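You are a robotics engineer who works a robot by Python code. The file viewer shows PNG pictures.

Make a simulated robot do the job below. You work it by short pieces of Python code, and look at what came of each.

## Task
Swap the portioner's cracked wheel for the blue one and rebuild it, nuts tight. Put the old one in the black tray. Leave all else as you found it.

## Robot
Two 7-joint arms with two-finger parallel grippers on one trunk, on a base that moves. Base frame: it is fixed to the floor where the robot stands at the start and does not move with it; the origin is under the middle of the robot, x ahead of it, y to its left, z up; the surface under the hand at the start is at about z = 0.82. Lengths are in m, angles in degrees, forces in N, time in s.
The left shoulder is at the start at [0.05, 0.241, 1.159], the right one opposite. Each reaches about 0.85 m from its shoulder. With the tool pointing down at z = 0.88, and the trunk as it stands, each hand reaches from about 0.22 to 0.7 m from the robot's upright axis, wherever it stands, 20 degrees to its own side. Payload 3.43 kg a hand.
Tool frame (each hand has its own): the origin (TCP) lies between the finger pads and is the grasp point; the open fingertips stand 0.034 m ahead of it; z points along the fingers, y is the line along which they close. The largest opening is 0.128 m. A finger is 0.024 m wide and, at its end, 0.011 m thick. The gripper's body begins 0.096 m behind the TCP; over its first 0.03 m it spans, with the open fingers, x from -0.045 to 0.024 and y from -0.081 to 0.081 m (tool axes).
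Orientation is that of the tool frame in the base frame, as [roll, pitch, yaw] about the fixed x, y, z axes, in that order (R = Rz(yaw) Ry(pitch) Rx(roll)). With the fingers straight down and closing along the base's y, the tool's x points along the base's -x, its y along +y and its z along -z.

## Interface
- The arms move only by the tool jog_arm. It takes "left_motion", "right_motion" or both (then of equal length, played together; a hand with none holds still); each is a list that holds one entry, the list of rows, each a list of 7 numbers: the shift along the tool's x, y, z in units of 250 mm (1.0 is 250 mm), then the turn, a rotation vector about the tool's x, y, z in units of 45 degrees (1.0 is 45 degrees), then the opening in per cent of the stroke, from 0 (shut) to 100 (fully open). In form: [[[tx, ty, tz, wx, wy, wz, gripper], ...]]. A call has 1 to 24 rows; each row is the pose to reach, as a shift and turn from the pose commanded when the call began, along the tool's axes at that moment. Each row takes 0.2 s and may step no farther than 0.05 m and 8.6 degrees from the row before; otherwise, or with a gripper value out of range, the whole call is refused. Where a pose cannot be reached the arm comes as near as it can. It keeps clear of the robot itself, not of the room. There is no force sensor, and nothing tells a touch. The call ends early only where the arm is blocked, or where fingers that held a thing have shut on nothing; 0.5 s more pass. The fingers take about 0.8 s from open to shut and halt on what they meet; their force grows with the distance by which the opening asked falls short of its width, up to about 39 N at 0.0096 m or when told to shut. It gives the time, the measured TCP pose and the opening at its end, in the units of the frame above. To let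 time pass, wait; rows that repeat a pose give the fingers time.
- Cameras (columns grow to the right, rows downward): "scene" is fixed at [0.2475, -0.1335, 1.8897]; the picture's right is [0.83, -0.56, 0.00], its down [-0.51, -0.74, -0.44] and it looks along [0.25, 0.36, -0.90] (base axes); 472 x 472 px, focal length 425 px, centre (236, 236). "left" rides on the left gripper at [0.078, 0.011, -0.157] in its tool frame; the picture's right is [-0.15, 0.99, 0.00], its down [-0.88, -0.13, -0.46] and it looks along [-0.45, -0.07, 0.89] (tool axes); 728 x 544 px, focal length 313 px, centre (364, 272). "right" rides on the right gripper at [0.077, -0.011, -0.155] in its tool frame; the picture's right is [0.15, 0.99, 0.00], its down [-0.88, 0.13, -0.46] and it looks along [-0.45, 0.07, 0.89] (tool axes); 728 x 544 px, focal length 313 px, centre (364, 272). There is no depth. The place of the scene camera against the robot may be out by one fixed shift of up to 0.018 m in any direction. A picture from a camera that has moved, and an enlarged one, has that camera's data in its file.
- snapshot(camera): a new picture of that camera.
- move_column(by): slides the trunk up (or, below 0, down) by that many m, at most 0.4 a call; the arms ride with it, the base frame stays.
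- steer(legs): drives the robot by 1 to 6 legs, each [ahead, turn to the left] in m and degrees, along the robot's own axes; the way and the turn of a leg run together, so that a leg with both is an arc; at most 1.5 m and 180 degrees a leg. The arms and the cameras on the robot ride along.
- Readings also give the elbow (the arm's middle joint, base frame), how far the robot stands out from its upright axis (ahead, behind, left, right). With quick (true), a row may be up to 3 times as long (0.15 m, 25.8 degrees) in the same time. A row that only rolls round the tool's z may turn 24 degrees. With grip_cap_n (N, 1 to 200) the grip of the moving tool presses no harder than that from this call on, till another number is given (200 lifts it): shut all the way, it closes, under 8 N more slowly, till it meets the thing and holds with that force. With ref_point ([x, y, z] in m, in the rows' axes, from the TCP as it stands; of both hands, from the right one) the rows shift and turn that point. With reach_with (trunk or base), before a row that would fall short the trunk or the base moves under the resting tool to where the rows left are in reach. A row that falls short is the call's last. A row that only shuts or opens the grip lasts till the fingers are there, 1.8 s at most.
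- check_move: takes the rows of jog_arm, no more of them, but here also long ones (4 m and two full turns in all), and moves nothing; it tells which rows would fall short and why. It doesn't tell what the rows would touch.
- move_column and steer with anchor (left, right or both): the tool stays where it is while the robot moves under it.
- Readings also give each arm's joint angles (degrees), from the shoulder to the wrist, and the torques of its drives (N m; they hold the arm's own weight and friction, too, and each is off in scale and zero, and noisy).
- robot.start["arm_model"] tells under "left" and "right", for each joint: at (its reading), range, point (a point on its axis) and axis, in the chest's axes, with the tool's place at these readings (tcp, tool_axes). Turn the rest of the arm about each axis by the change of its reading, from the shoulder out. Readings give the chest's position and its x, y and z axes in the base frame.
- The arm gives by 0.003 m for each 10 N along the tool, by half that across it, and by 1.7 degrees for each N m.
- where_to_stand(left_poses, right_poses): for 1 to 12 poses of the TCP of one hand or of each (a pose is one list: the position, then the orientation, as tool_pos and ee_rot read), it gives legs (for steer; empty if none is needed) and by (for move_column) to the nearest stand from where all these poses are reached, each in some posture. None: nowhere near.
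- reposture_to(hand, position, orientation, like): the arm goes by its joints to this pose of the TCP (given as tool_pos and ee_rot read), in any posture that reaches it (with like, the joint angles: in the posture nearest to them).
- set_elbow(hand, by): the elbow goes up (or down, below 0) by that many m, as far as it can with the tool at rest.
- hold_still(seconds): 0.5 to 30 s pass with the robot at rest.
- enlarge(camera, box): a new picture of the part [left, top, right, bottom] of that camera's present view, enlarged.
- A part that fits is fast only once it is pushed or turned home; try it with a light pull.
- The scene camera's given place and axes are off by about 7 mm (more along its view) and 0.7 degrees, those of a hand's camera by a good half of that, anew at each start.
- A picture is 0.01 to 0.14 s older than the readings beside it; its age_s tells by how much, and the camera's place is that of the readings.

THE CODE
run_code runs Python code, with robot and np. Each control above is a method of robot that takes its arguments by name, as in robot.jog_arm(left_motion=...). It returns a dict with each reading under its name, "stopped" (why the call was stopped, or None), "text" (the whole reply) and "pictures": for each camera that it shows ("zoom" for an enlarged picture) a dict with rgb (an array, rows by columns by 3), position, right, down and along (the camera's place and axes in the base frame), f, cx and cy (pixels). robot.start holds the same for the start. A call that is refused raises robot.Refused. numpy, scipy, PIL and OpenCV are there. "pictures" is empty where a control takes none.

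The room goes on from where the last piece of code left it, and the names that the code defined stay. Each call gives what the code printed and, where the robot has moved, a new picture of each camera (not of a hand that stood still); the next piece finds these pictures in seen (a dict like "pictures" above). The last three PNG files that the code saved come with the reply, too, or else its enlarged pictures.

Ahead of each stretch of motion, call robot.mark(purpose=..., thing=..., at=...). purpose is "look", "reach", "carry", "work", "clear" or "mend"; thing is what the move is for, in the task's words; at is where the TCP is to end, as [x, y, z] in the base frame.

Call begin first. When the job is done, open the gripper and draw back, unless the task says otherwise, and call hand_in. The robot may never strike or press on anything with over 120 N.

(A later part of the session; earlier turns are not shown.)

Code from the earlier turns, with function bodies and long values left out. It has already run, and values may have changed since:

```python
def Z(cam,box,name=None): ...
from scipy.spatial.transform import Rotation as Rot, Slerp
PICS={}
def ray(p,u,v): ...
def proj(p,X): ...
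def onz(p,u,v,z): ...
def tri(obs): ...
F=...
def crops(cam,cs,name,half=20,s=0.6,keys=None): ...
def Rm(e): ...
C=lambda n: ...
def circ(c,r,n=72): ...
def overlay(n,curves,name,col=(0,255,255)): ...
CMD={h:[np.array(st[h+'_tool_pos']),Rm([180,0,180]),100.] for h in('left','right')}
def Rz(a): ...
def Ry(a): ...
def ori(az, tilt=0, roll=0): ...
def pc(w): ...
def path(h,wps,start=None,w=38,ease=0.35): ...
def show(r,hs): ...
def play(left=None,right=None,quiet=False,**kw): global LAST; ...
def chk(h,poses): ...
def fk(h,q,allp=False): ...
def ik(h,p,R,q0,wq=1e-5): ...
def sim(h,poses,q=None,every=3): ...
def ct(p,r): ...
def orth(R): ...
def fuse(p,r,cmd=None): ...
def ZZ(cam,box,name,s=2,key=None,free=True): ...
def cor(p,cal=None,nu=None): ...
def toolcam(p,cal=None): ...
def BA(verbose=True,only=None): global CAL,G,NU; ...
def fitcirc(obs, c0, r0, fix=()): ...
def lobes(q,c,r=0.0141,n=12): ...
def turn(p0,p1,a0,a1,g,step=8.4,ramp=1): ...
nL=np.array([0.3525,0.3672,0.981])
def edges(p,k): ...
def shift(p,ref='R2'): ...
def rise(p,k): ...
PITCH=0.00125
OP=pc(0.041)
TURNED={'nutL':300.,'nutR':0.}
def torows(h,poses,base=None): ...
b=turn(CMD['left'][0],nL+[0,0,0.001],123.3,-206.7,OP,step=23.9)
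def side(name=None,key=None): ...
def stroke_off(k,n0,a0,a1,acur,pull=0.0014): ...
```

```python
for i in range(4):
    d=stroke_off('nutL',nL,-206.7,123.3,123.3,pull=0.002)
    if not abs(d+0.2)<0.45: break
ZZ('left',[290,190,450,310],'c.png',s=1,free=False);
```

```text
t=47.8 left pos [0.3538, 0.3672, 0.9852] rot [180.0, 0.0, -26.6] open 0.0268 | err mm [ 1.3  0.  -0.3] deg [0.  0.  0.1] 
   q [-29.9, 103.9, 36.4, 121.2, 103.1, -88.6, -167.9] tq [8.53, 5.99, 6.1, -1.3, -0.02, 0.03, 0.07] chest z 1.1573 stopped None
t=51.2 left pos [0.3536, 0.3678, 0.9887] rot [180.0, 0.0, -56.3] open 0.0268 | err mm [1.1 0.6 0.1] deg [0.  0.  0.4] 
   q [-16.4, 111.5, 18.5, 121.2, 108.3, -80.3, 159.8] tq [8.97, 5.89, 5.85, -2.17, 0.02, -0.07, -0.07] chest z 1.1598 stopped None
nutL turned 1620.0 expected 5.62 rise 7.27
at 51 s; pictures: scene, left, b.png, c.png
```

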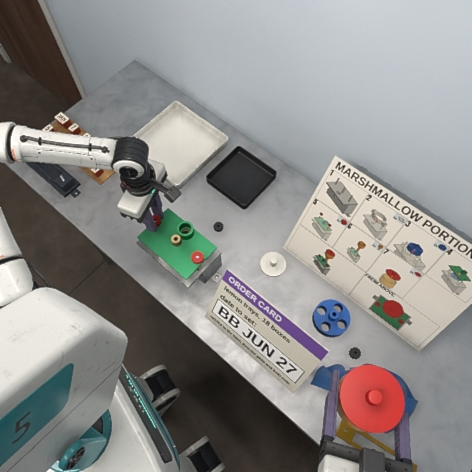

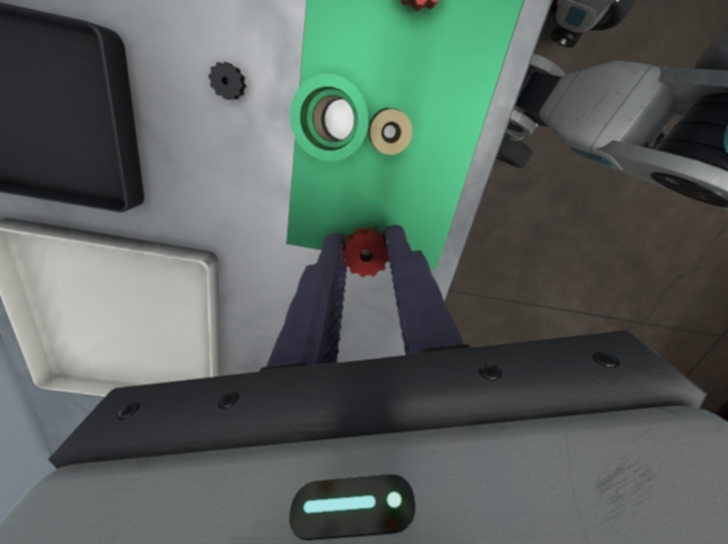

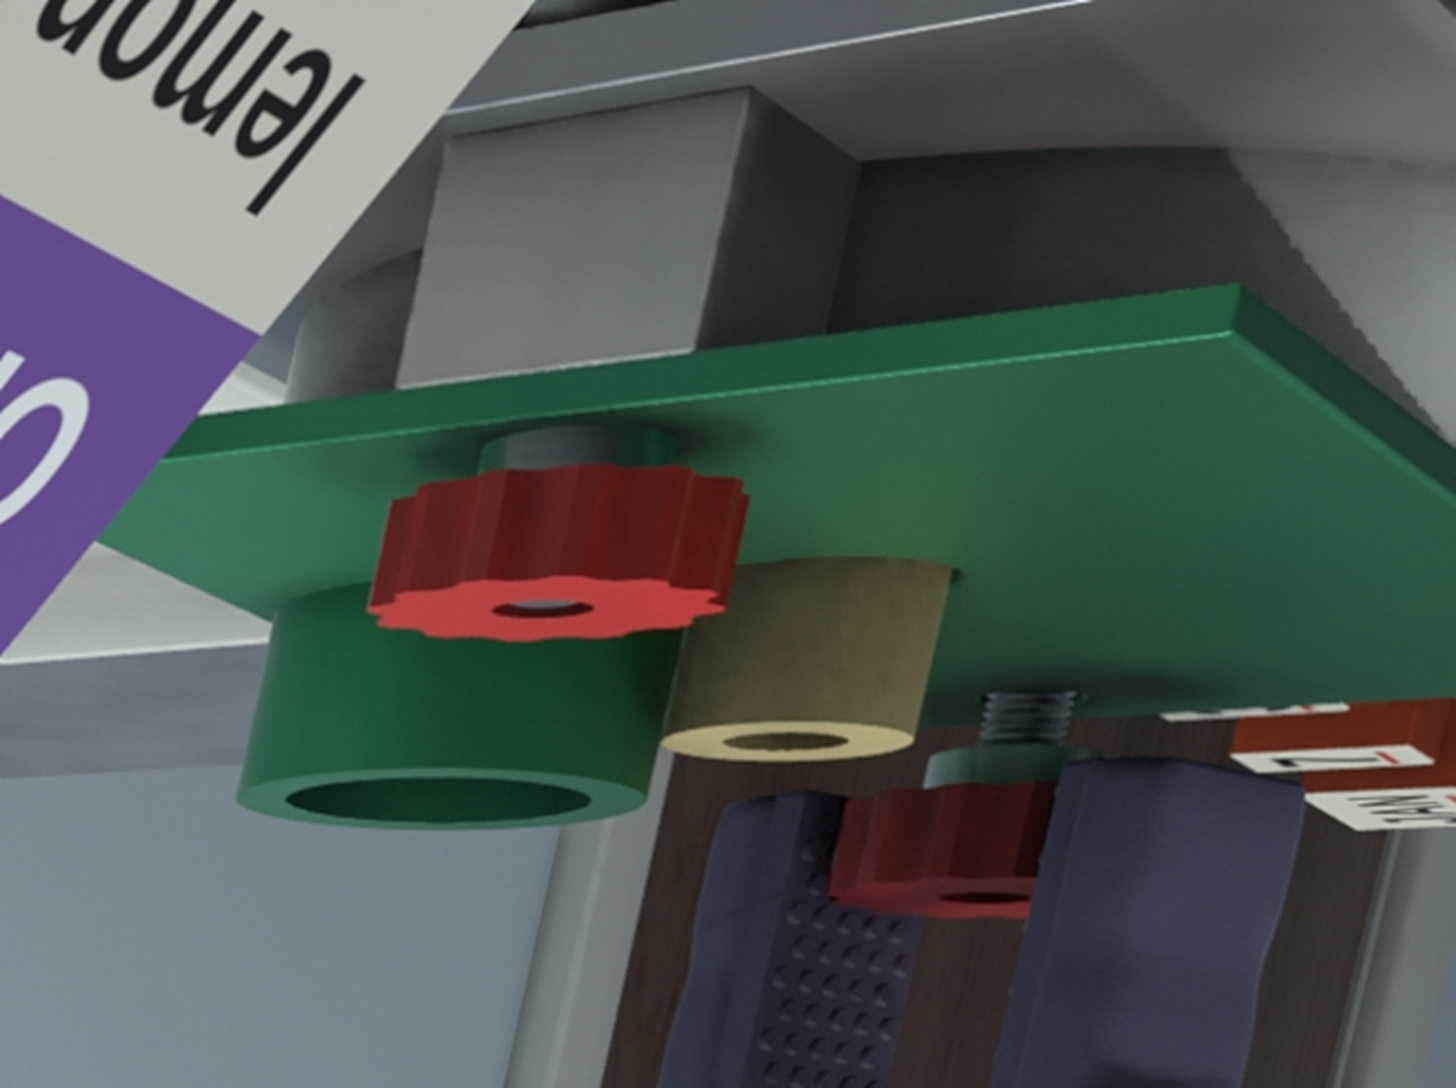

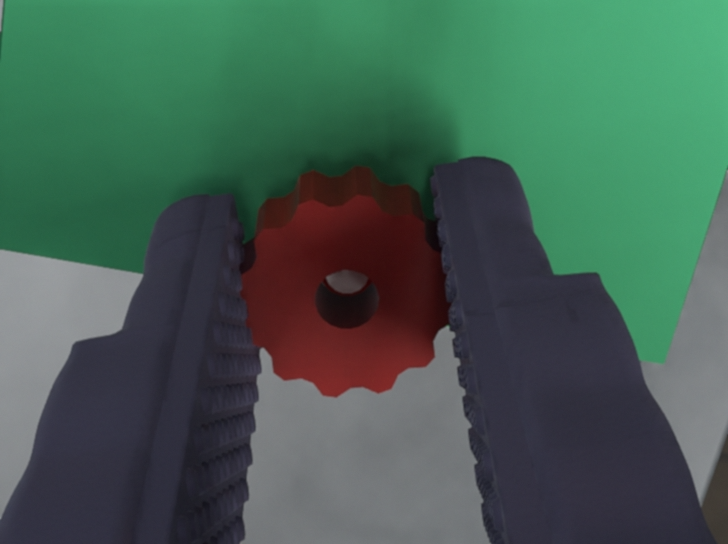

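```python
TN=np.array([0.968,0.251,0]);TT=np.array([-0.251,0.968,0])
tb=lambda n,t,z: TN*n+TT*t+[0,0,z]
X=onz(C('Lfull0'),1087,120,0.822);print('stamp tab',X@TN,X@TT)
X=onz(C('Lfull0'),900,108,0.82);print('table edge',X@TN,X@TT)
SPOT={'nutL':tb(0.525,0.45,0.8583),'nutR':tb(0.525,0.37,0.8583)}
up=lambda p,z: np.array([p[0],p[1],z])
s=SPOT['nutL']
ps=path('left',[dict(p=up(nL,1.003),v=0.04),dict(p=up(nL,1.022),v=0.1,b=0.012),dict(p=up(nL*0.3+s*0.7,1.0),R=ori(40),b=0.06),dict(p=up(s,0.885),R=ori(-26.7),b=0.012),dict(p=up(s,0.866),v=0.08),dict(p=s,v=0.025)],w=41)
print(len(ps));chk('left',ps[::2]+[ps[-1]])
robot.mark(purpose='carry',thing='left nut',at=list(map(float,s)))
play(left=ps)
ZZ('left',[290,190,450,310],'c.png',s=1,free=False);side('b.png',key='Rstud');
```

```text
stamp tab 0.37235197325999275 0.5644144203175867
table edge 0.3109293284871989 0.4381197436966066
26
every row is in reach
t=57.1 left pos [0.3954, 0.5673, 0.8571] rot [179.8, -0.1, 153.8] open 0.0268 | err mm [ 0.1 -0.1 -1.2] deg [0.2 0.  0.5] 
   q [-41.4, 103.9, 17.7, 84.5, 103.5, -67.2, -27.5] tq [9.32, 7.61, 6.31, -1.69, 0.0, 0.12, 0.08] chest z 1.1582 stopped None
at 57 s; pictures: scene, left, c.png, b.png
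```

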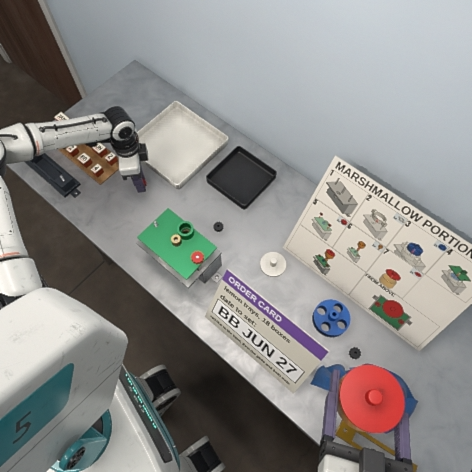

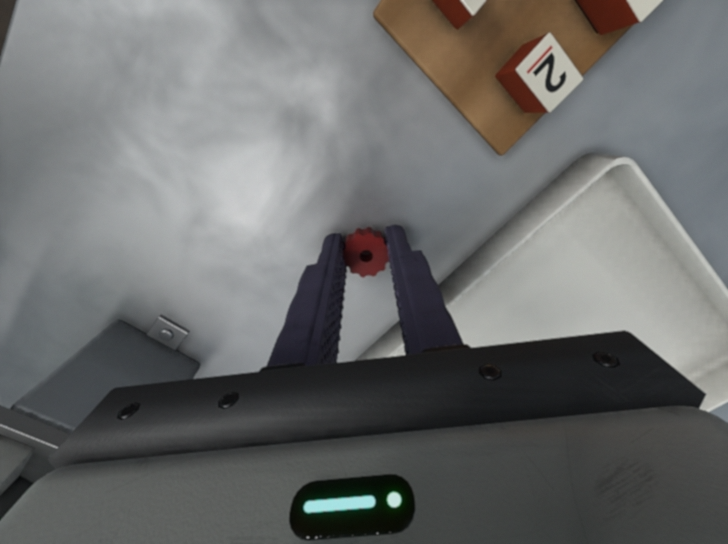

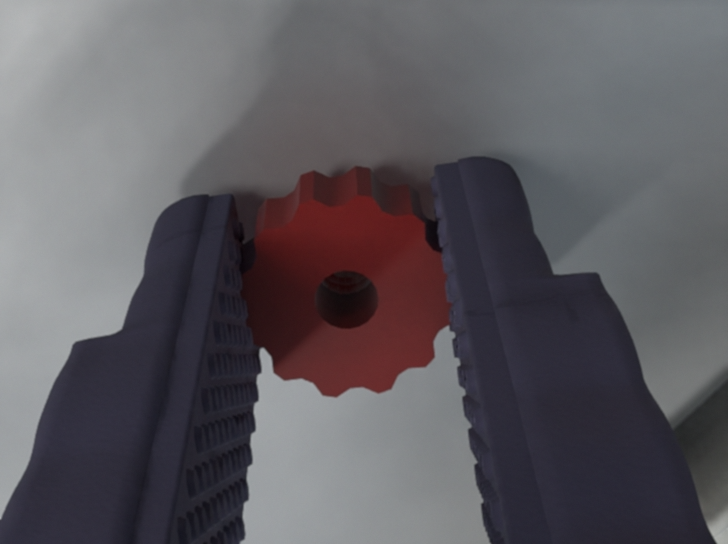

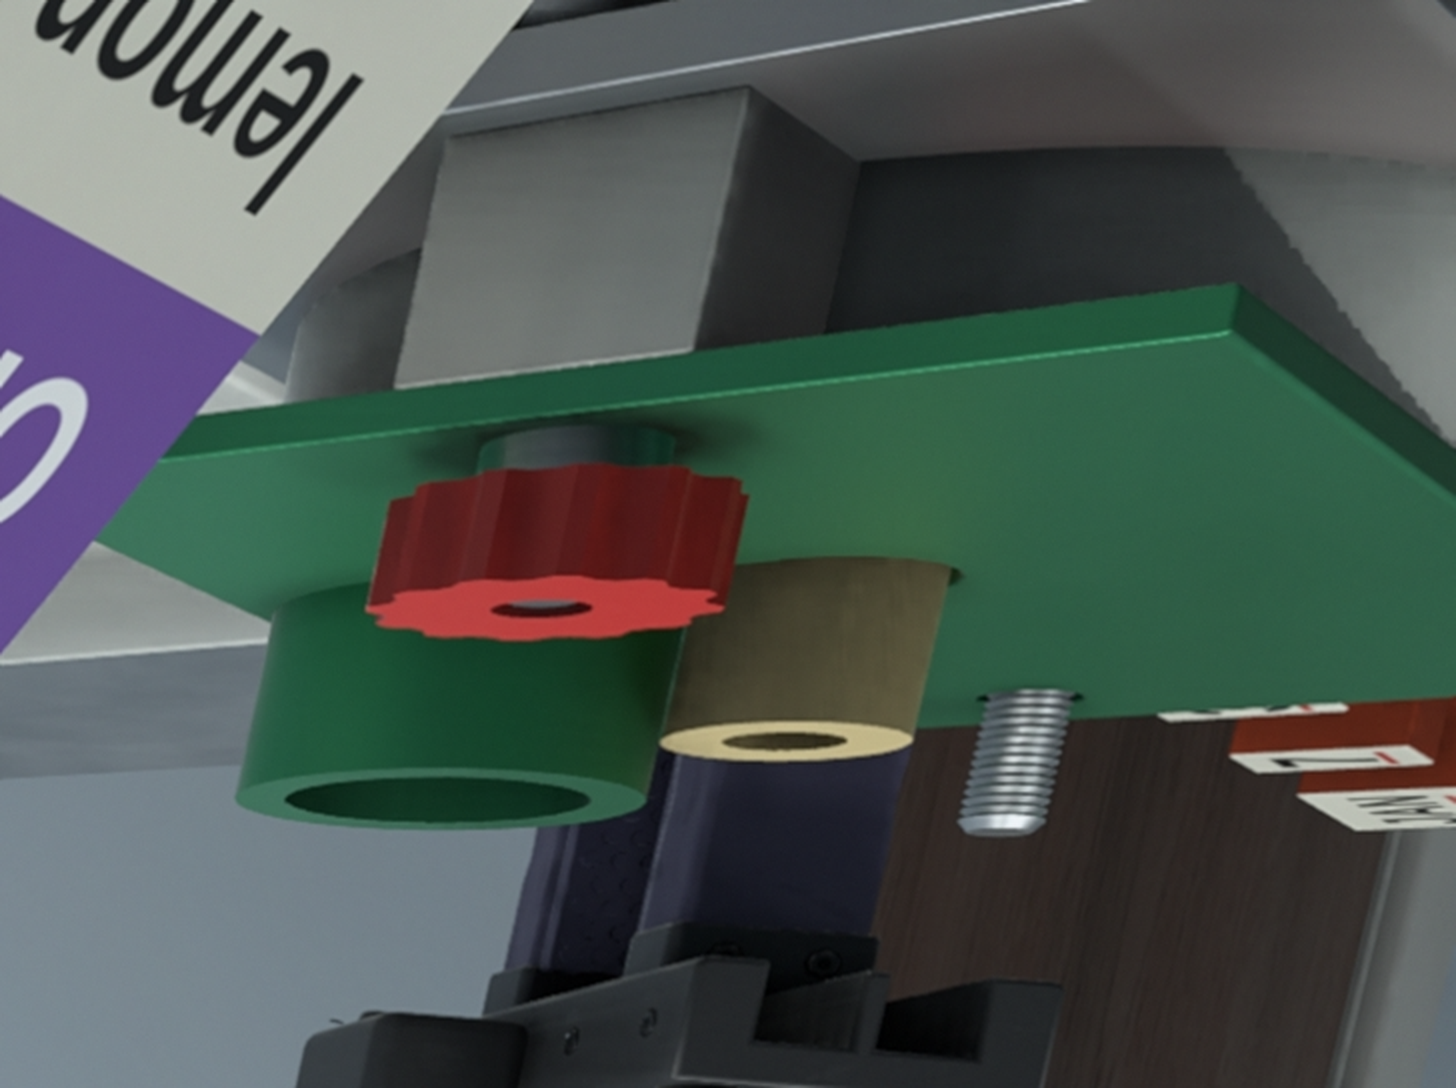

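```python
nR=np.array([0.3875,0.2320,0.981])
c=CMD['left']
ps=path('left',[dict(p=up(s,0.89),v=0.12,b=0.01),dict(p=up(s*0.75+nR*0.25,1.03),R=ori(-100),b=0.06),dict(p=up(nR,1.025),R=ori(-206.7),b=0.02),dict(p=nR,v=0.07)],start=[c[0],c[1],OP],w=41)
print(len(ps));sim('left',ps,every=8)
chk('left',ps[::3]+[ps[-1]]+[(nR,ori(a),0) for a in(-140,-70,0,60,93.3,123.3)]);
```

```text
28
0 [0.395 0.567 0.865] [-40. 104.  18.  84. 103. -68. -28.] 0.0 elbow [0.12 0.54 1.21]
8 [0.394 0.503 0.994] [-21. 103.  23.  96. 102. -90. -71.] 0.0 elbow [0.1  0.54 1.23]
16 [0.391 0.371 1.028] [ -28.  115.   34.  111.  112.  -87. -115.] 0.0 elbow [0.13 0.52 1.27]
24 [0.388 0.232 1.01 ] [ -42.  132.   49.  118.  116.  -76. -152.] 0.0 elbow [0.21 0.46 1.31]
27 [0.388 0.232 0.981] [ -45.  132.   47.  119.  113.  -72. -150.] 0.0 elbow [0.21 0.46 1.3 ]
every row is in reach
at 57 s; pictures: scene
```

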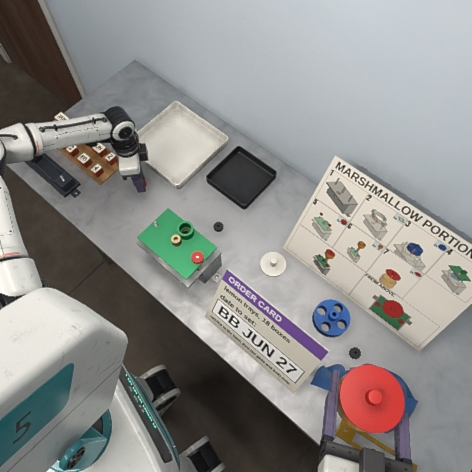

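```python
robot.mark(purpose='clear',thing='left nut',at=list(map(float,s)))
play(left=[(c[0],c[1],OP)])
ZZ('left',[290,190,450,310],'a.png',s=1,key='LputL')
robot.mark(purpose='reach',thing='right nut',at=list(map(float,nR)))
play(left=ps)
ZZ('left',[290,190,450,310],'c.png',s=1,key='LnR0');
print(proj(C('LnR0'),[*nR[:2],0.9607]),proj(toolcam(PICS['LnR0']),[0,0,0.0203]))
```

```text
t=57.8 left pos [0.3956, 0.5672, 0.8571] rot [179.8, -0.1, 153.2] open 0.0411 | err mm [ 0.4 -0.2 -1.2] deg [ 0.2 -0.  -0.1] 
   q [-41.4, 103.9, 17.8, 84.5, 103.5, -67.2, -28.0] tq [10.0, 7.26, 6.06, -1.49, -0.02, 0.0, 0.0] chest z 1.1582 stopped None
t=64.4 left pos [0.3876, 0.2324, 0.9804] rot [-179.9, 0.1, -26.6] open 0.0411 | err mm [ 0.1  0.4 -0.6] deg [0.1 0.  0.1] 
   q [-44.2, 132.9, 46.2, 119.2, 113.4, -71.1, -150.2] tq [11.81, 2.58, 5.44, -2.91, -0.04, 0.13, 0.02] chest z 1.1577 stopped None
[340.905  294.8833] [345.734  294.2522]
at 64 s; pictures: scene, left, a.png, c.png
```

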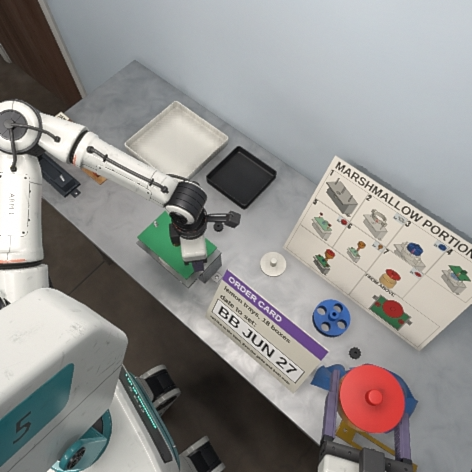

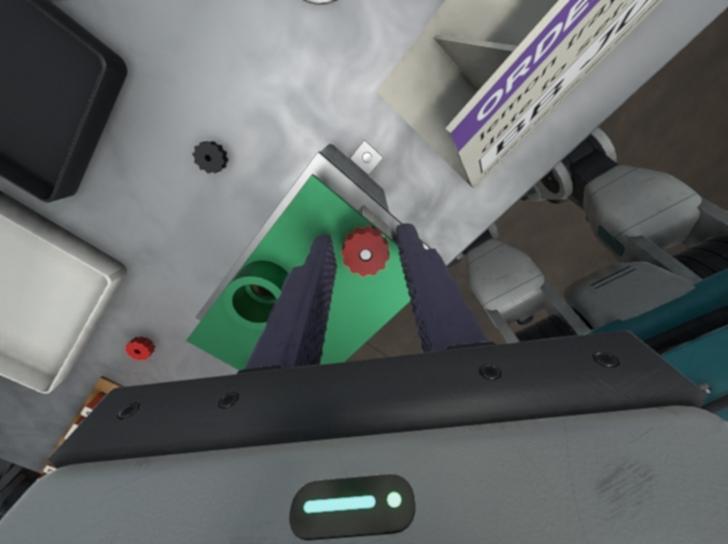

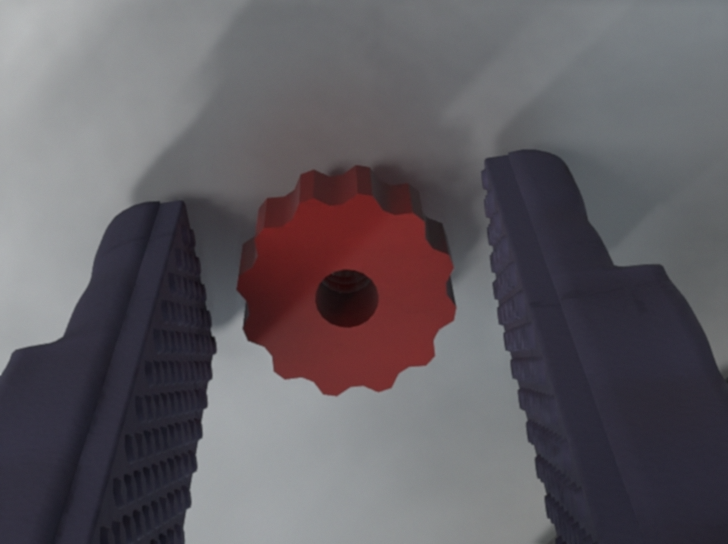

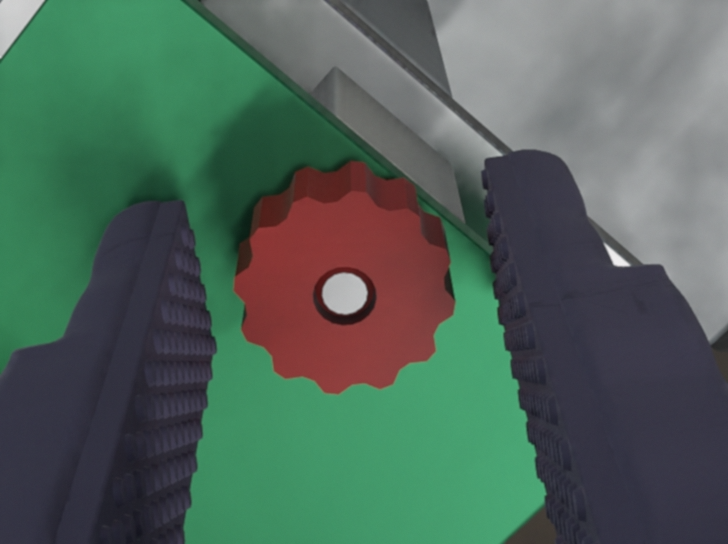

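```python
robot.mark(purpose='work',thing='right nut',at=list(map(float,nR+[0,0,0.008])))
TURNED['nutR']=330.
play(left=[(nR,ori(-206.7),0)]+turn(nR,nR+[0,0,0.0014],-206.7,123.3,0,step=23.9,ramp=2))
print(rise(side('b.png'),'nutR'))
for i in range(4):
    d=stroke_off('nutR',nR,-206.7,123.3,123.3,pull=0.0005 if i<2 else 0.002)
    if not abs(d)<0.6: break
ZZ('left',[290,190,450,310],'c.png',s=1,free=False);
```

```text
t=68.4 left pos [0.3876, 0.233, 0.981] rot [-179.9, 0.0, -56.6] open 0.0288 | err mm [ 0.1  1.  -1.4] deg [ 0.1 -0.1  0.1] 
   q [-33.2, 142.4, 31.0, 119.4, 123.4, -59.6, 172.8] tq [11.97, 2.8, 5.14, -3.57, 0.15, 0.09, 0.08] chest z 1.1577 stopped None
0.9230852585129629
t=72.9 left pos [0.3879, 0.233, 0.9811] rot [-179.9, 0.1, -26.7] open 0.0281 | err mm [ 0.4  1.  -1. ] deg [ 0.1  0.  -0. ] 
   q [-51.0, 129.0, 55.0, 119.2, 109.4, -76.6, -148.3] tq [12.29, 2.61, 5.82, -2.39, -0.13, -0.09, 0.11] chest z 1.1587 stopped None
t=76.3 left pos [0.387, 0.2313, 0.9834] rot [179.9, 0.1, -56.5] open 0.028 | err mm [-0.5 -0.7 -0.4] deg [0.  0.1 0.2] 
   q [-33.3, 142.3, 31.4, 119.1, 123.6, -60.1, 173.0] tq [13.86, 2.48, 4.56, -4.88, -0.3, -0.05, 0.07] chest z 1.1576 stopped None
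nutR turned 660.0 expected 2.29 rise 2.01
t=81.0 left pos [0.3871, 0.2315, 0.9837] rot [-179.9, 0.1, -26.9] open 0.0273 | err mm [-0.4 -0.5  0.4] deg [ 0.1  0.  -0.2] 
   q [-51.3, 128.8, 55.7, 119.1, 109.4, -77.2, -148.3] tq [12.56, 2.68, 5.79, -2.1, -0.01, 0.05, 0.04] chest z 1.16 stopped None
t=84.4 left pos [0.388, 0.2327, 0.985] rot [180.0, -0.1, -56.4] open 0.0267 | err mm [0.5 0.7 0.1] deg [-0.1 -0.1  0.3] 
   q [-33.3, 142.1, 31.5, 119.0, 123.6, -60.4, 172.9] tq [12.14, 2.64, 4.68, -3.09, 0.07, 0.26, 0.06] chest z 1.1597 stopped None
nutR turned 990.0 expected 3.44 rise 3.17
t=89.1 left pos [0.3879, 0.2329, 0.9846] rot [179.9, 0.0, -26.8] open 0.0285 | err mm [0.4 0.9 0.2] deg [-0.1  0.  -0.1] 
   q [-51.0, 128.6, 55.6, 119.3, 109.5, -77.1, -148.3] tq [12.61, 2.79, 5.88, -1.72, 0.1, 0.17, 0.05] chest z 1.1597 stopped None
t=92.6 left pos [0.3877, 0.2321, 0.9852] rot [179.9, -0.1, -56.3] open 0.0285 | err mm [ 0.2  0.1 -2.4] deg [-0.1  0.   0.4] 
   q [-33.4, 141.7, 31.8, 119.2, 123.3, -60.6, 173.2] tq [15.25, 2.57, 5.38, -5.45, -0.53, -0.1, 0.07] chest z 1.1597 stopped None
nutR turned 1320.0 expected 4.58 rise 4.28
t=97.1 left pos [0.388, 0.2318, 0.9853] rot [-179.8, 0.1, -26.5] open 0.0285 | err mm [ 0.5 -0.2 -0.3] deg [ 0.2 -0.   0.2] 
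   q [-51.0, 128.9, 55.9, 119.1, 109.7, -77.6, -148.0] tq [12.73, 2.68, 5.96, -2.31, -0.02, 0.1, 0.08] chest z 1.1582 stopped None
t=100.7 left pos [0.3877, 0.2315, 0.9879] rot [-179.9, -0.2, -56.6] open 0.0285 | err mm [ 0.2 -0.5 -0.8] deg [-0.1 -0.2  0.1] 
   q [-33.1, 141.4, 32.1, 119.2, 123.2, -61.1, 173.0] tq [12.06, 2.41, 4.51, -3.77, -0.13, -0.09, 0.08] chest z 1.1592 stopped None
nutR turned 1650.0 expected 5.73 rise 7.43
at 101 s; pictures: scene, left, b.png, c.png
```

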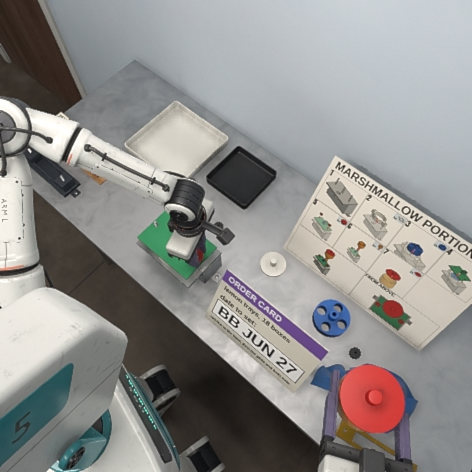

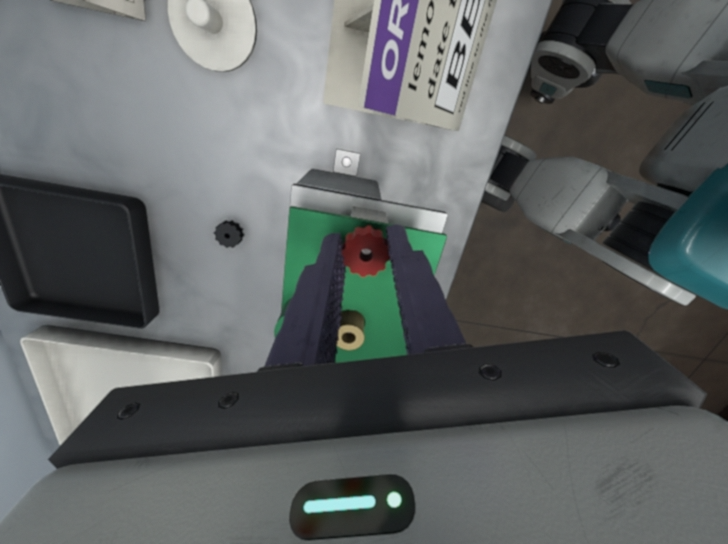

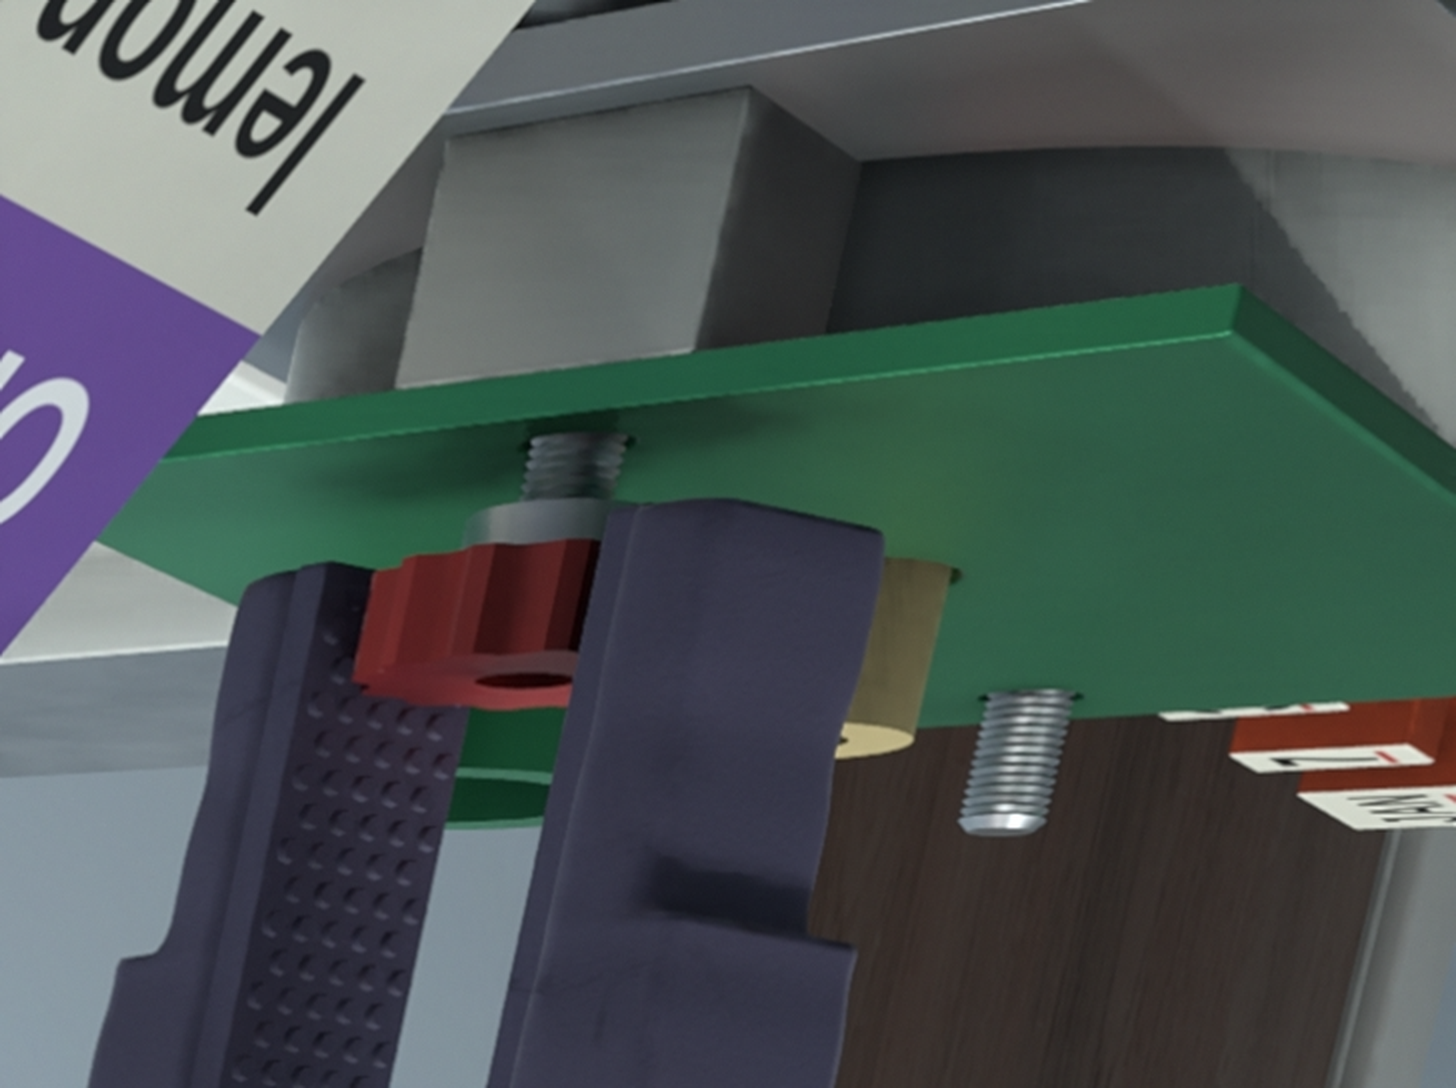

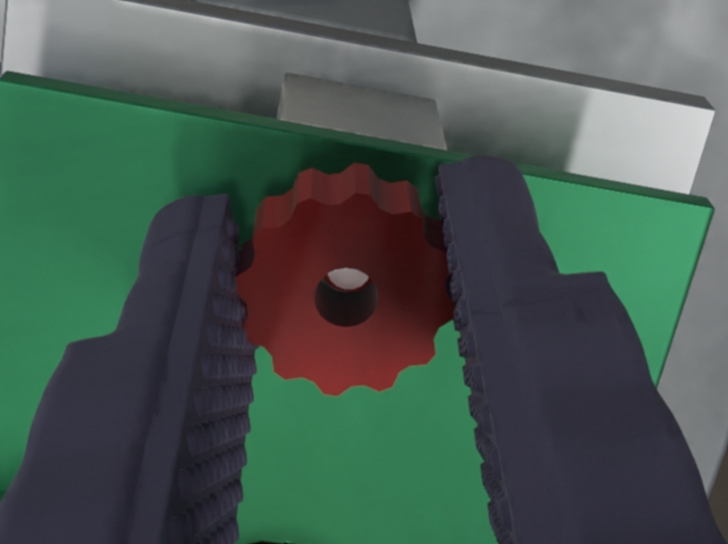

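```python
s=SPOT['nutR']
ps=path('left',[dict(p=up(nR,1.003),v=0.04),dict(p=up(nR,1.03),v=0.1,b=0.015),dict(p=up(nR*0.15+s*0.85,1.025),R=ori(60),b=0.06),dict(p=up(s,0.885),R=ori(33.3),b=0.012),dict(p=up(s,0.866),v=0.08),dict(p=s,v=0.025)],w=41)
print(len(ps));r=chk('left',ps[::2]+[ps[-1]])
assert 'every row' in r['text']
robot.mark(purpose='carry',thing='right nut',at=list(map(float,s)))
play(left=ps)
c=CMD['left']
robot.mark(purpose='clear',thing='right nut',at=list(map(float,s)))
play(left=[(c[0],c[1],pc(0.052))])
ZZ('left',[290,190,450,310],'a.png',s=1,key='LputR');side('b.png',key='Rstuds')
CG=np.array([0.4020,0.3080,0.9785]);RC=ori(14.5)
ps=path('left',[dict(p=up(s,0.89),v=0.12,b=0.01),dict(p=up(s*0.85+CG*0.15,1.03),R=ori(24),b=0.05,g=pc(0.055)),dict(p=up(CG,1.028),R=RC,b=0.018),dict(p=CG,v=0.07)])
robot.mark(purpose='reach',thing='green cover',at=list(map(float,CG)))
play(left=ps)
ZZ('left',[180,60,560,345],'c.png',s=2,key='Lc0');
```

```text
19
every row is in reach
t=104.7 left pos [0.4152, 0.49, 0.858] rot [179.8, 0.1, -146.8] open 0.0285 | err mm [-0.1  0.1 -0.3] deg [ 0.2  0.  -0.1] 
   q [-47.5, 110.4, 22.9, 93.5, 103.3, -63.5, 45.7] tq [11.47, 5.67, 5.94, -1.48, -0.04, 0.05, 0.05] chest z 1.1592 stopped None
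t=105.7 left pos [0.4152, 0.4901, 0.858] rot [179.8, 0.1, -146.8] open 0.052 | err mm [-0.1  0.2 -0.3] deg [ 0.2  0.  -0.1] 
   q [-47.5, 110.4, 22.9, 93.5, 103.4, -63.5, 45.7] tq [11.13, 5.85, 5.99, -1.44, 0.0, 0.0, 0.01] chest z 1.1592 stopped None
t=108.8 left pos [0.4016, 0.3085, 0.9792] rot [179.7, -0.1, -165.5] open 0.0552 | err mm [-0.4  0.5  0.7] deg [ 0.3  0.2 -0. ] 
   q [-37.0, 125.5, 34.6, 114.6, 112.7, -72.3, 56.7] tq [11.58, 4.19, 5.64, -2.3, -0.04, 0.06, 0.03] chest z 1.158 stopped None
at 109 s; pictures: scene, left, a.png, b.png, c.png
```

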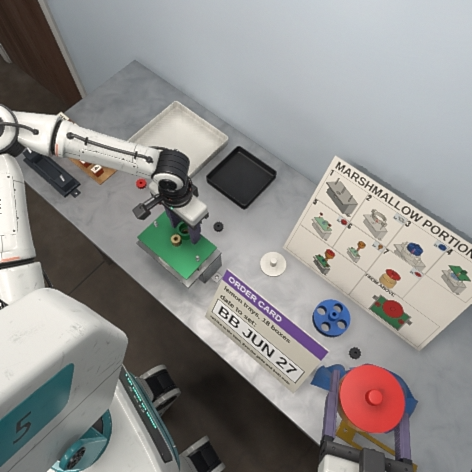

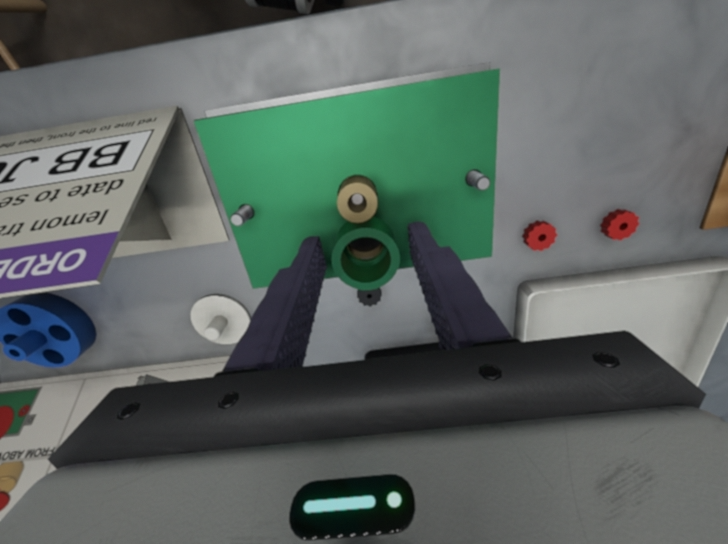

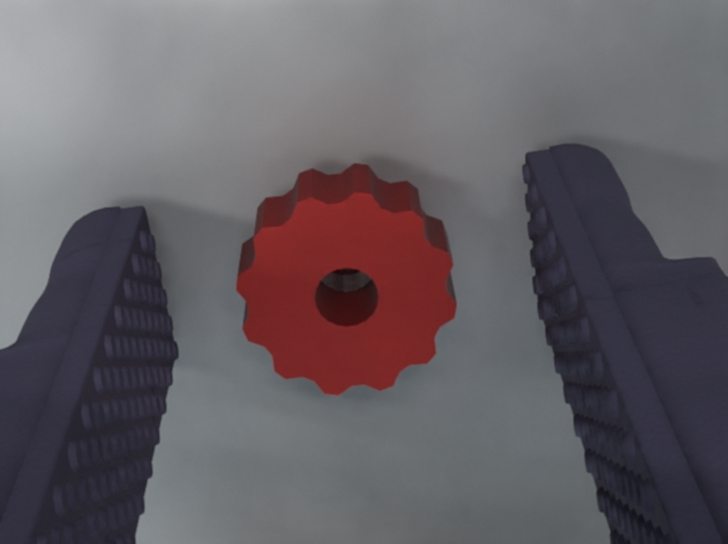

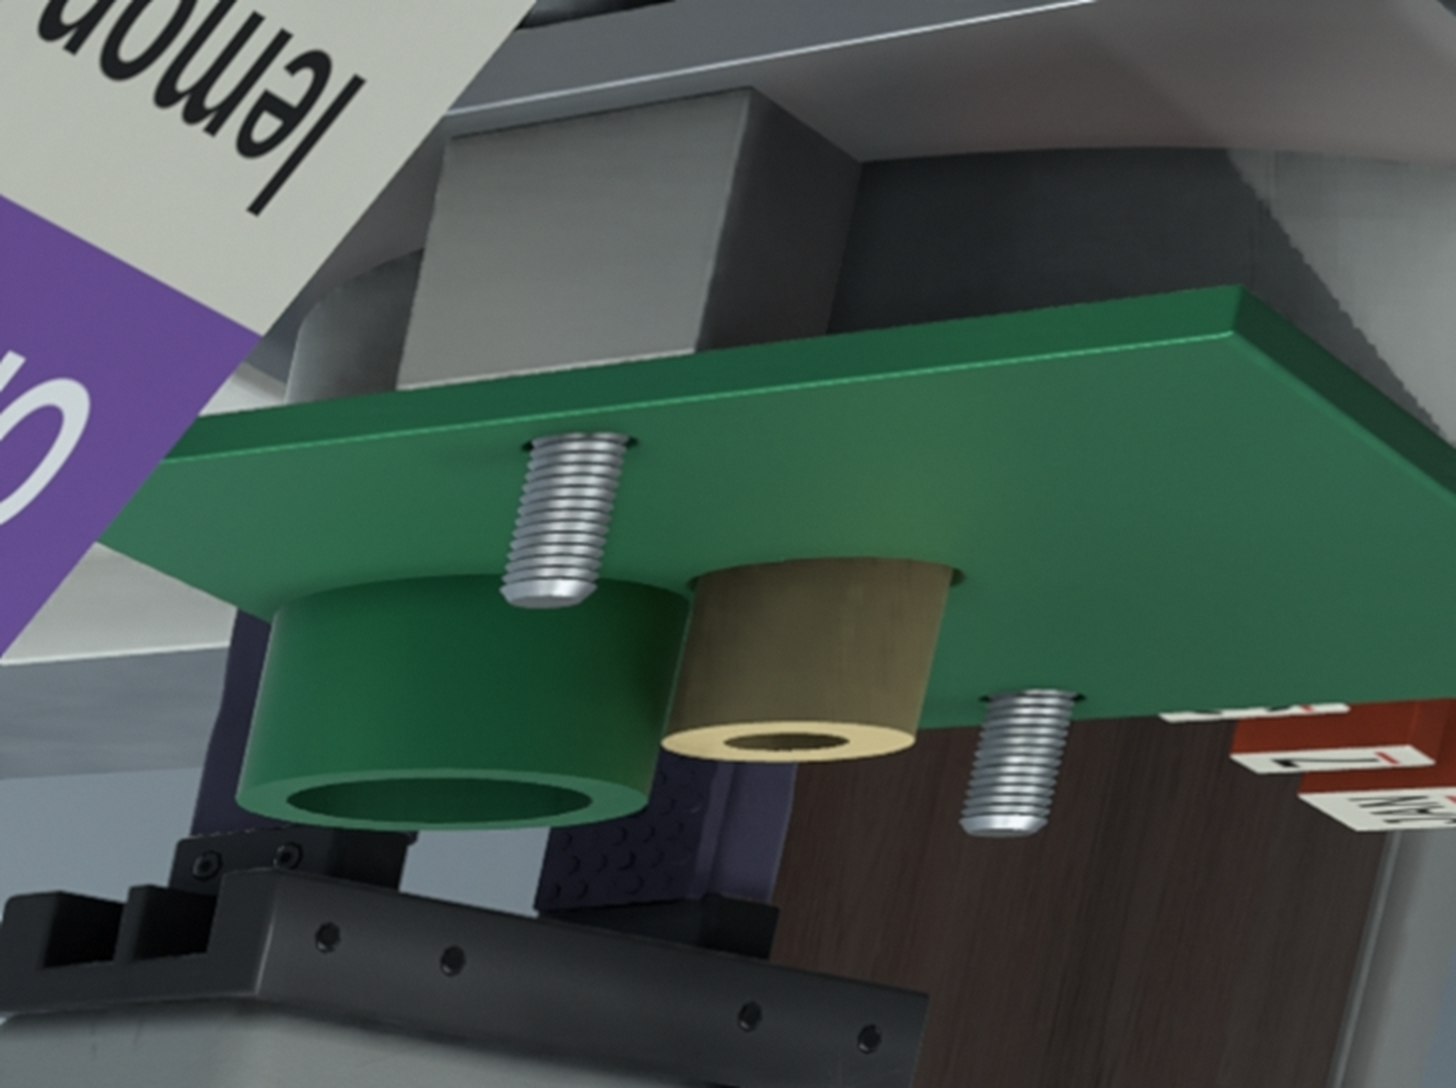

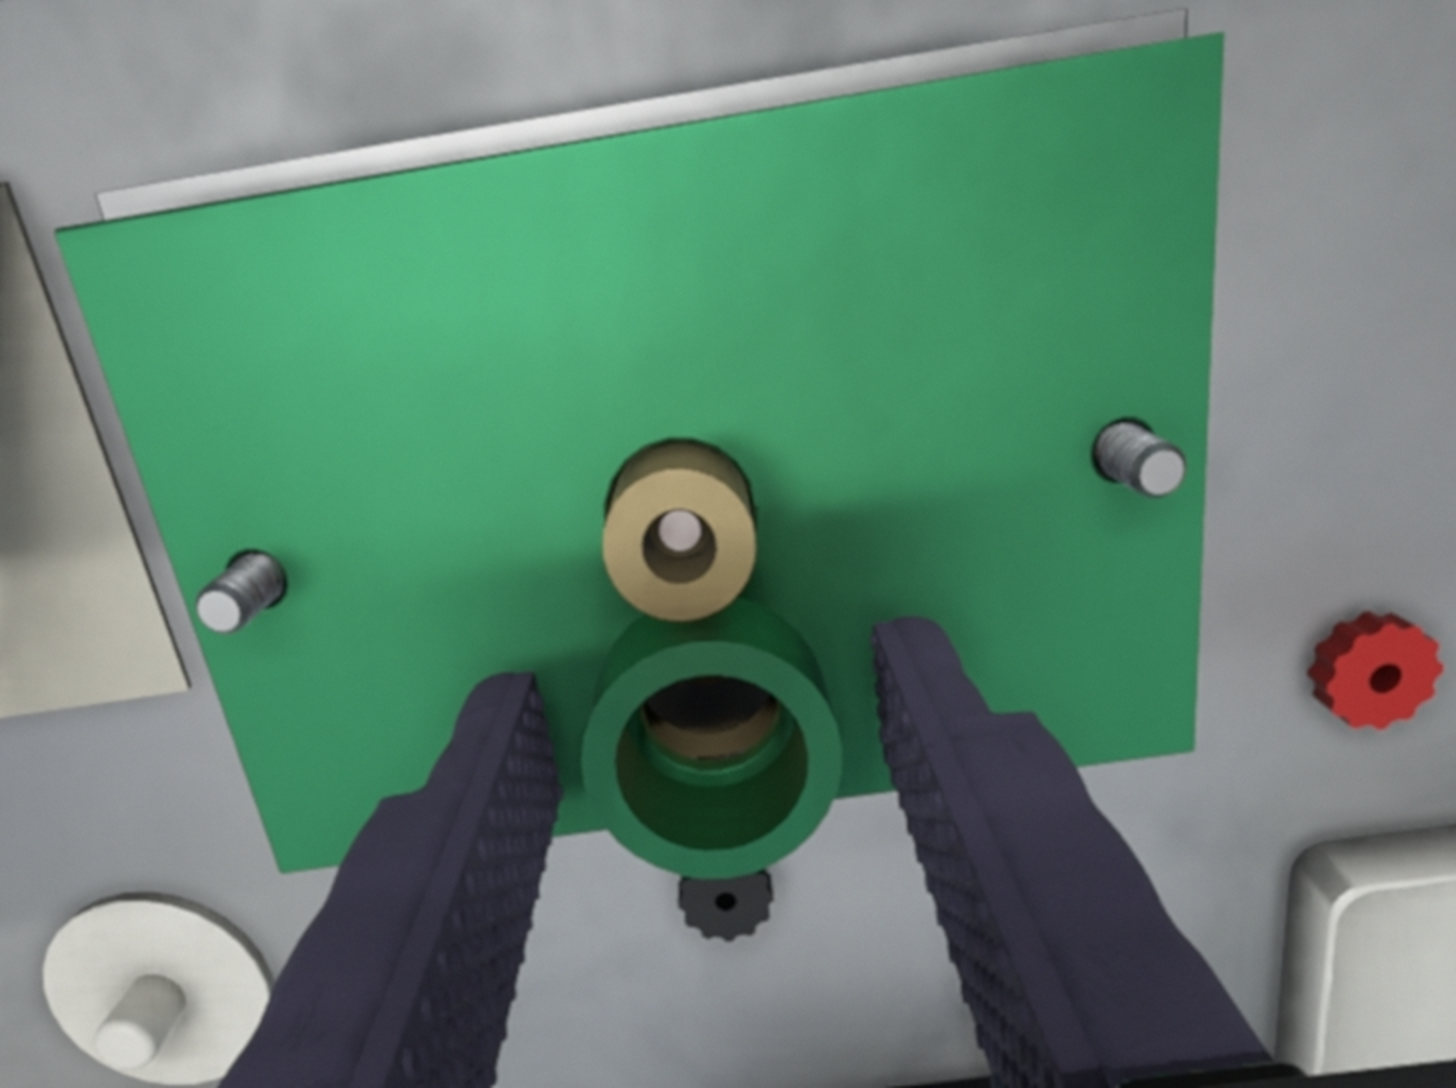

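```python
for k,uv in dict(hub=(679.5,546),sock=(711.5,762),gNL=(1224,34),gNR=(55,232),gFL=(1194,750),gFR=(281,873),pNL=(1186,9),pNR=(97,194),bn2=(726,902)).items(): F[k]['Lc0']=uv
BA(only=['hub','sock','nutL','nutR','blue','gNL'])
play(left=[(CG,RC,0)])
ZZ('left',[180,60,560,345],None,s=2,key='Lc1',free=False);side('a.png',key='Rc1')
robot.mark(purpose='carry',thing='green cover',at=list(map(float,tb(0.438,0.435,0.8608))))
play(left=path('left',[dict(p=CG+[0,0,0.031],v=0.035)]))
ZZ('left',[180,60,560,345],'c.png',s=2,key='Lc2');side('b.png',key='Rc2');
```

```text
cost 30.49711227801908 n 156
{'left': array([-0.0008,  0.0013,  0.0022,  0.0083,  0.0036, -0.0009]), 'right': array([-0.0012, -0.0007, -0.0111, -0.0104, -0.0044,  0.0001]), 'scene': array([-0.0025,  0.0031,  0.0117, -0.0111,  0.0018,  0.0038])} [ 0.0116  0.0648  0.0339  0.0231 -0.1051  0.0292  0.0533]
sd [0.0001 0.0003 0.0004 0.0012 0.0008 0.0006 0.0002 0.0003 0.0004 0.0013 0.0009 0.0007 0.0014 0.0017 0.001  0.0017 0.0014 0.001 ]
('left', 0.0) [ 0.2  0.  -0.  -0.2 -0.8  0.1]
('left', 12.5) [-0.1  0.1  0.1 -0.2  0.2 -0.1]
('left', 108.8) [ 0.3 -0.2 -0.1 -0.3 -0.4 -0.3]
('right', 0.0) [-0.1 -0.   0.1  0.3 -0.1  0.2]
('right', 4.7) [-0.2 -0.  -0.1 -0.2 -0.1  0.3]
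('right', 12.5) [ 0.   0.  -0.  -0.   0.7  0.5]
nutL [0.3523 0.3668 0.9607] [0.3 0.4 0.5]
nutR [0.3874 0.2316 0.9608] [0.3 0.3 0.4]
hub [0.3698 0.2994 0.9619] [0.3 0.3 0.4]
gNL [0.2972 0.3658 0.943 ] [0.3 0.3 0.4]
blue [ 0.5918 -0.0468  0.8723] [0.6 0.5 1. ]
sock [0.4017 0.3076 0.9666] [0.3 0.3 0.5]
('gNR', 'S0', array([-0.111 ,  0.5939]))
t=110.0 left pos [0.4021, 0.3089, 0.9793] rot [179.7, -0.1, -165.5] open 0.0395 | err mm [0.1 0.9 0.8] deg [ 0.3  0.2 -0. ] 
   q [-37.1, 125.5, 34.6, 114.5, 112.7, -72.3, 56.6] tq [11.32, 4.33, 5.69, -2.74, 0.11, -0.14, 0.0] chest z 1.158 stopped None
t=111.6 left pos [0.4028, 0.308, 1.0083] rot [179.8, 0.1, -165.5] open 0.0395 | err mm [ 0.8  0.  -1.2] deg [ 0.2 -0.   0. ] 
   q [-33.6, 125.8, 36.0, 113.2, 115.9, -76.3, 55.4] tq [12.66, 4.59, 6.54, -3.57, 0.06, -0.11, -0.01] chest z 1.158 stopped None
at 112 s; pictures: scene, left, a.png, c.png, b.png
```

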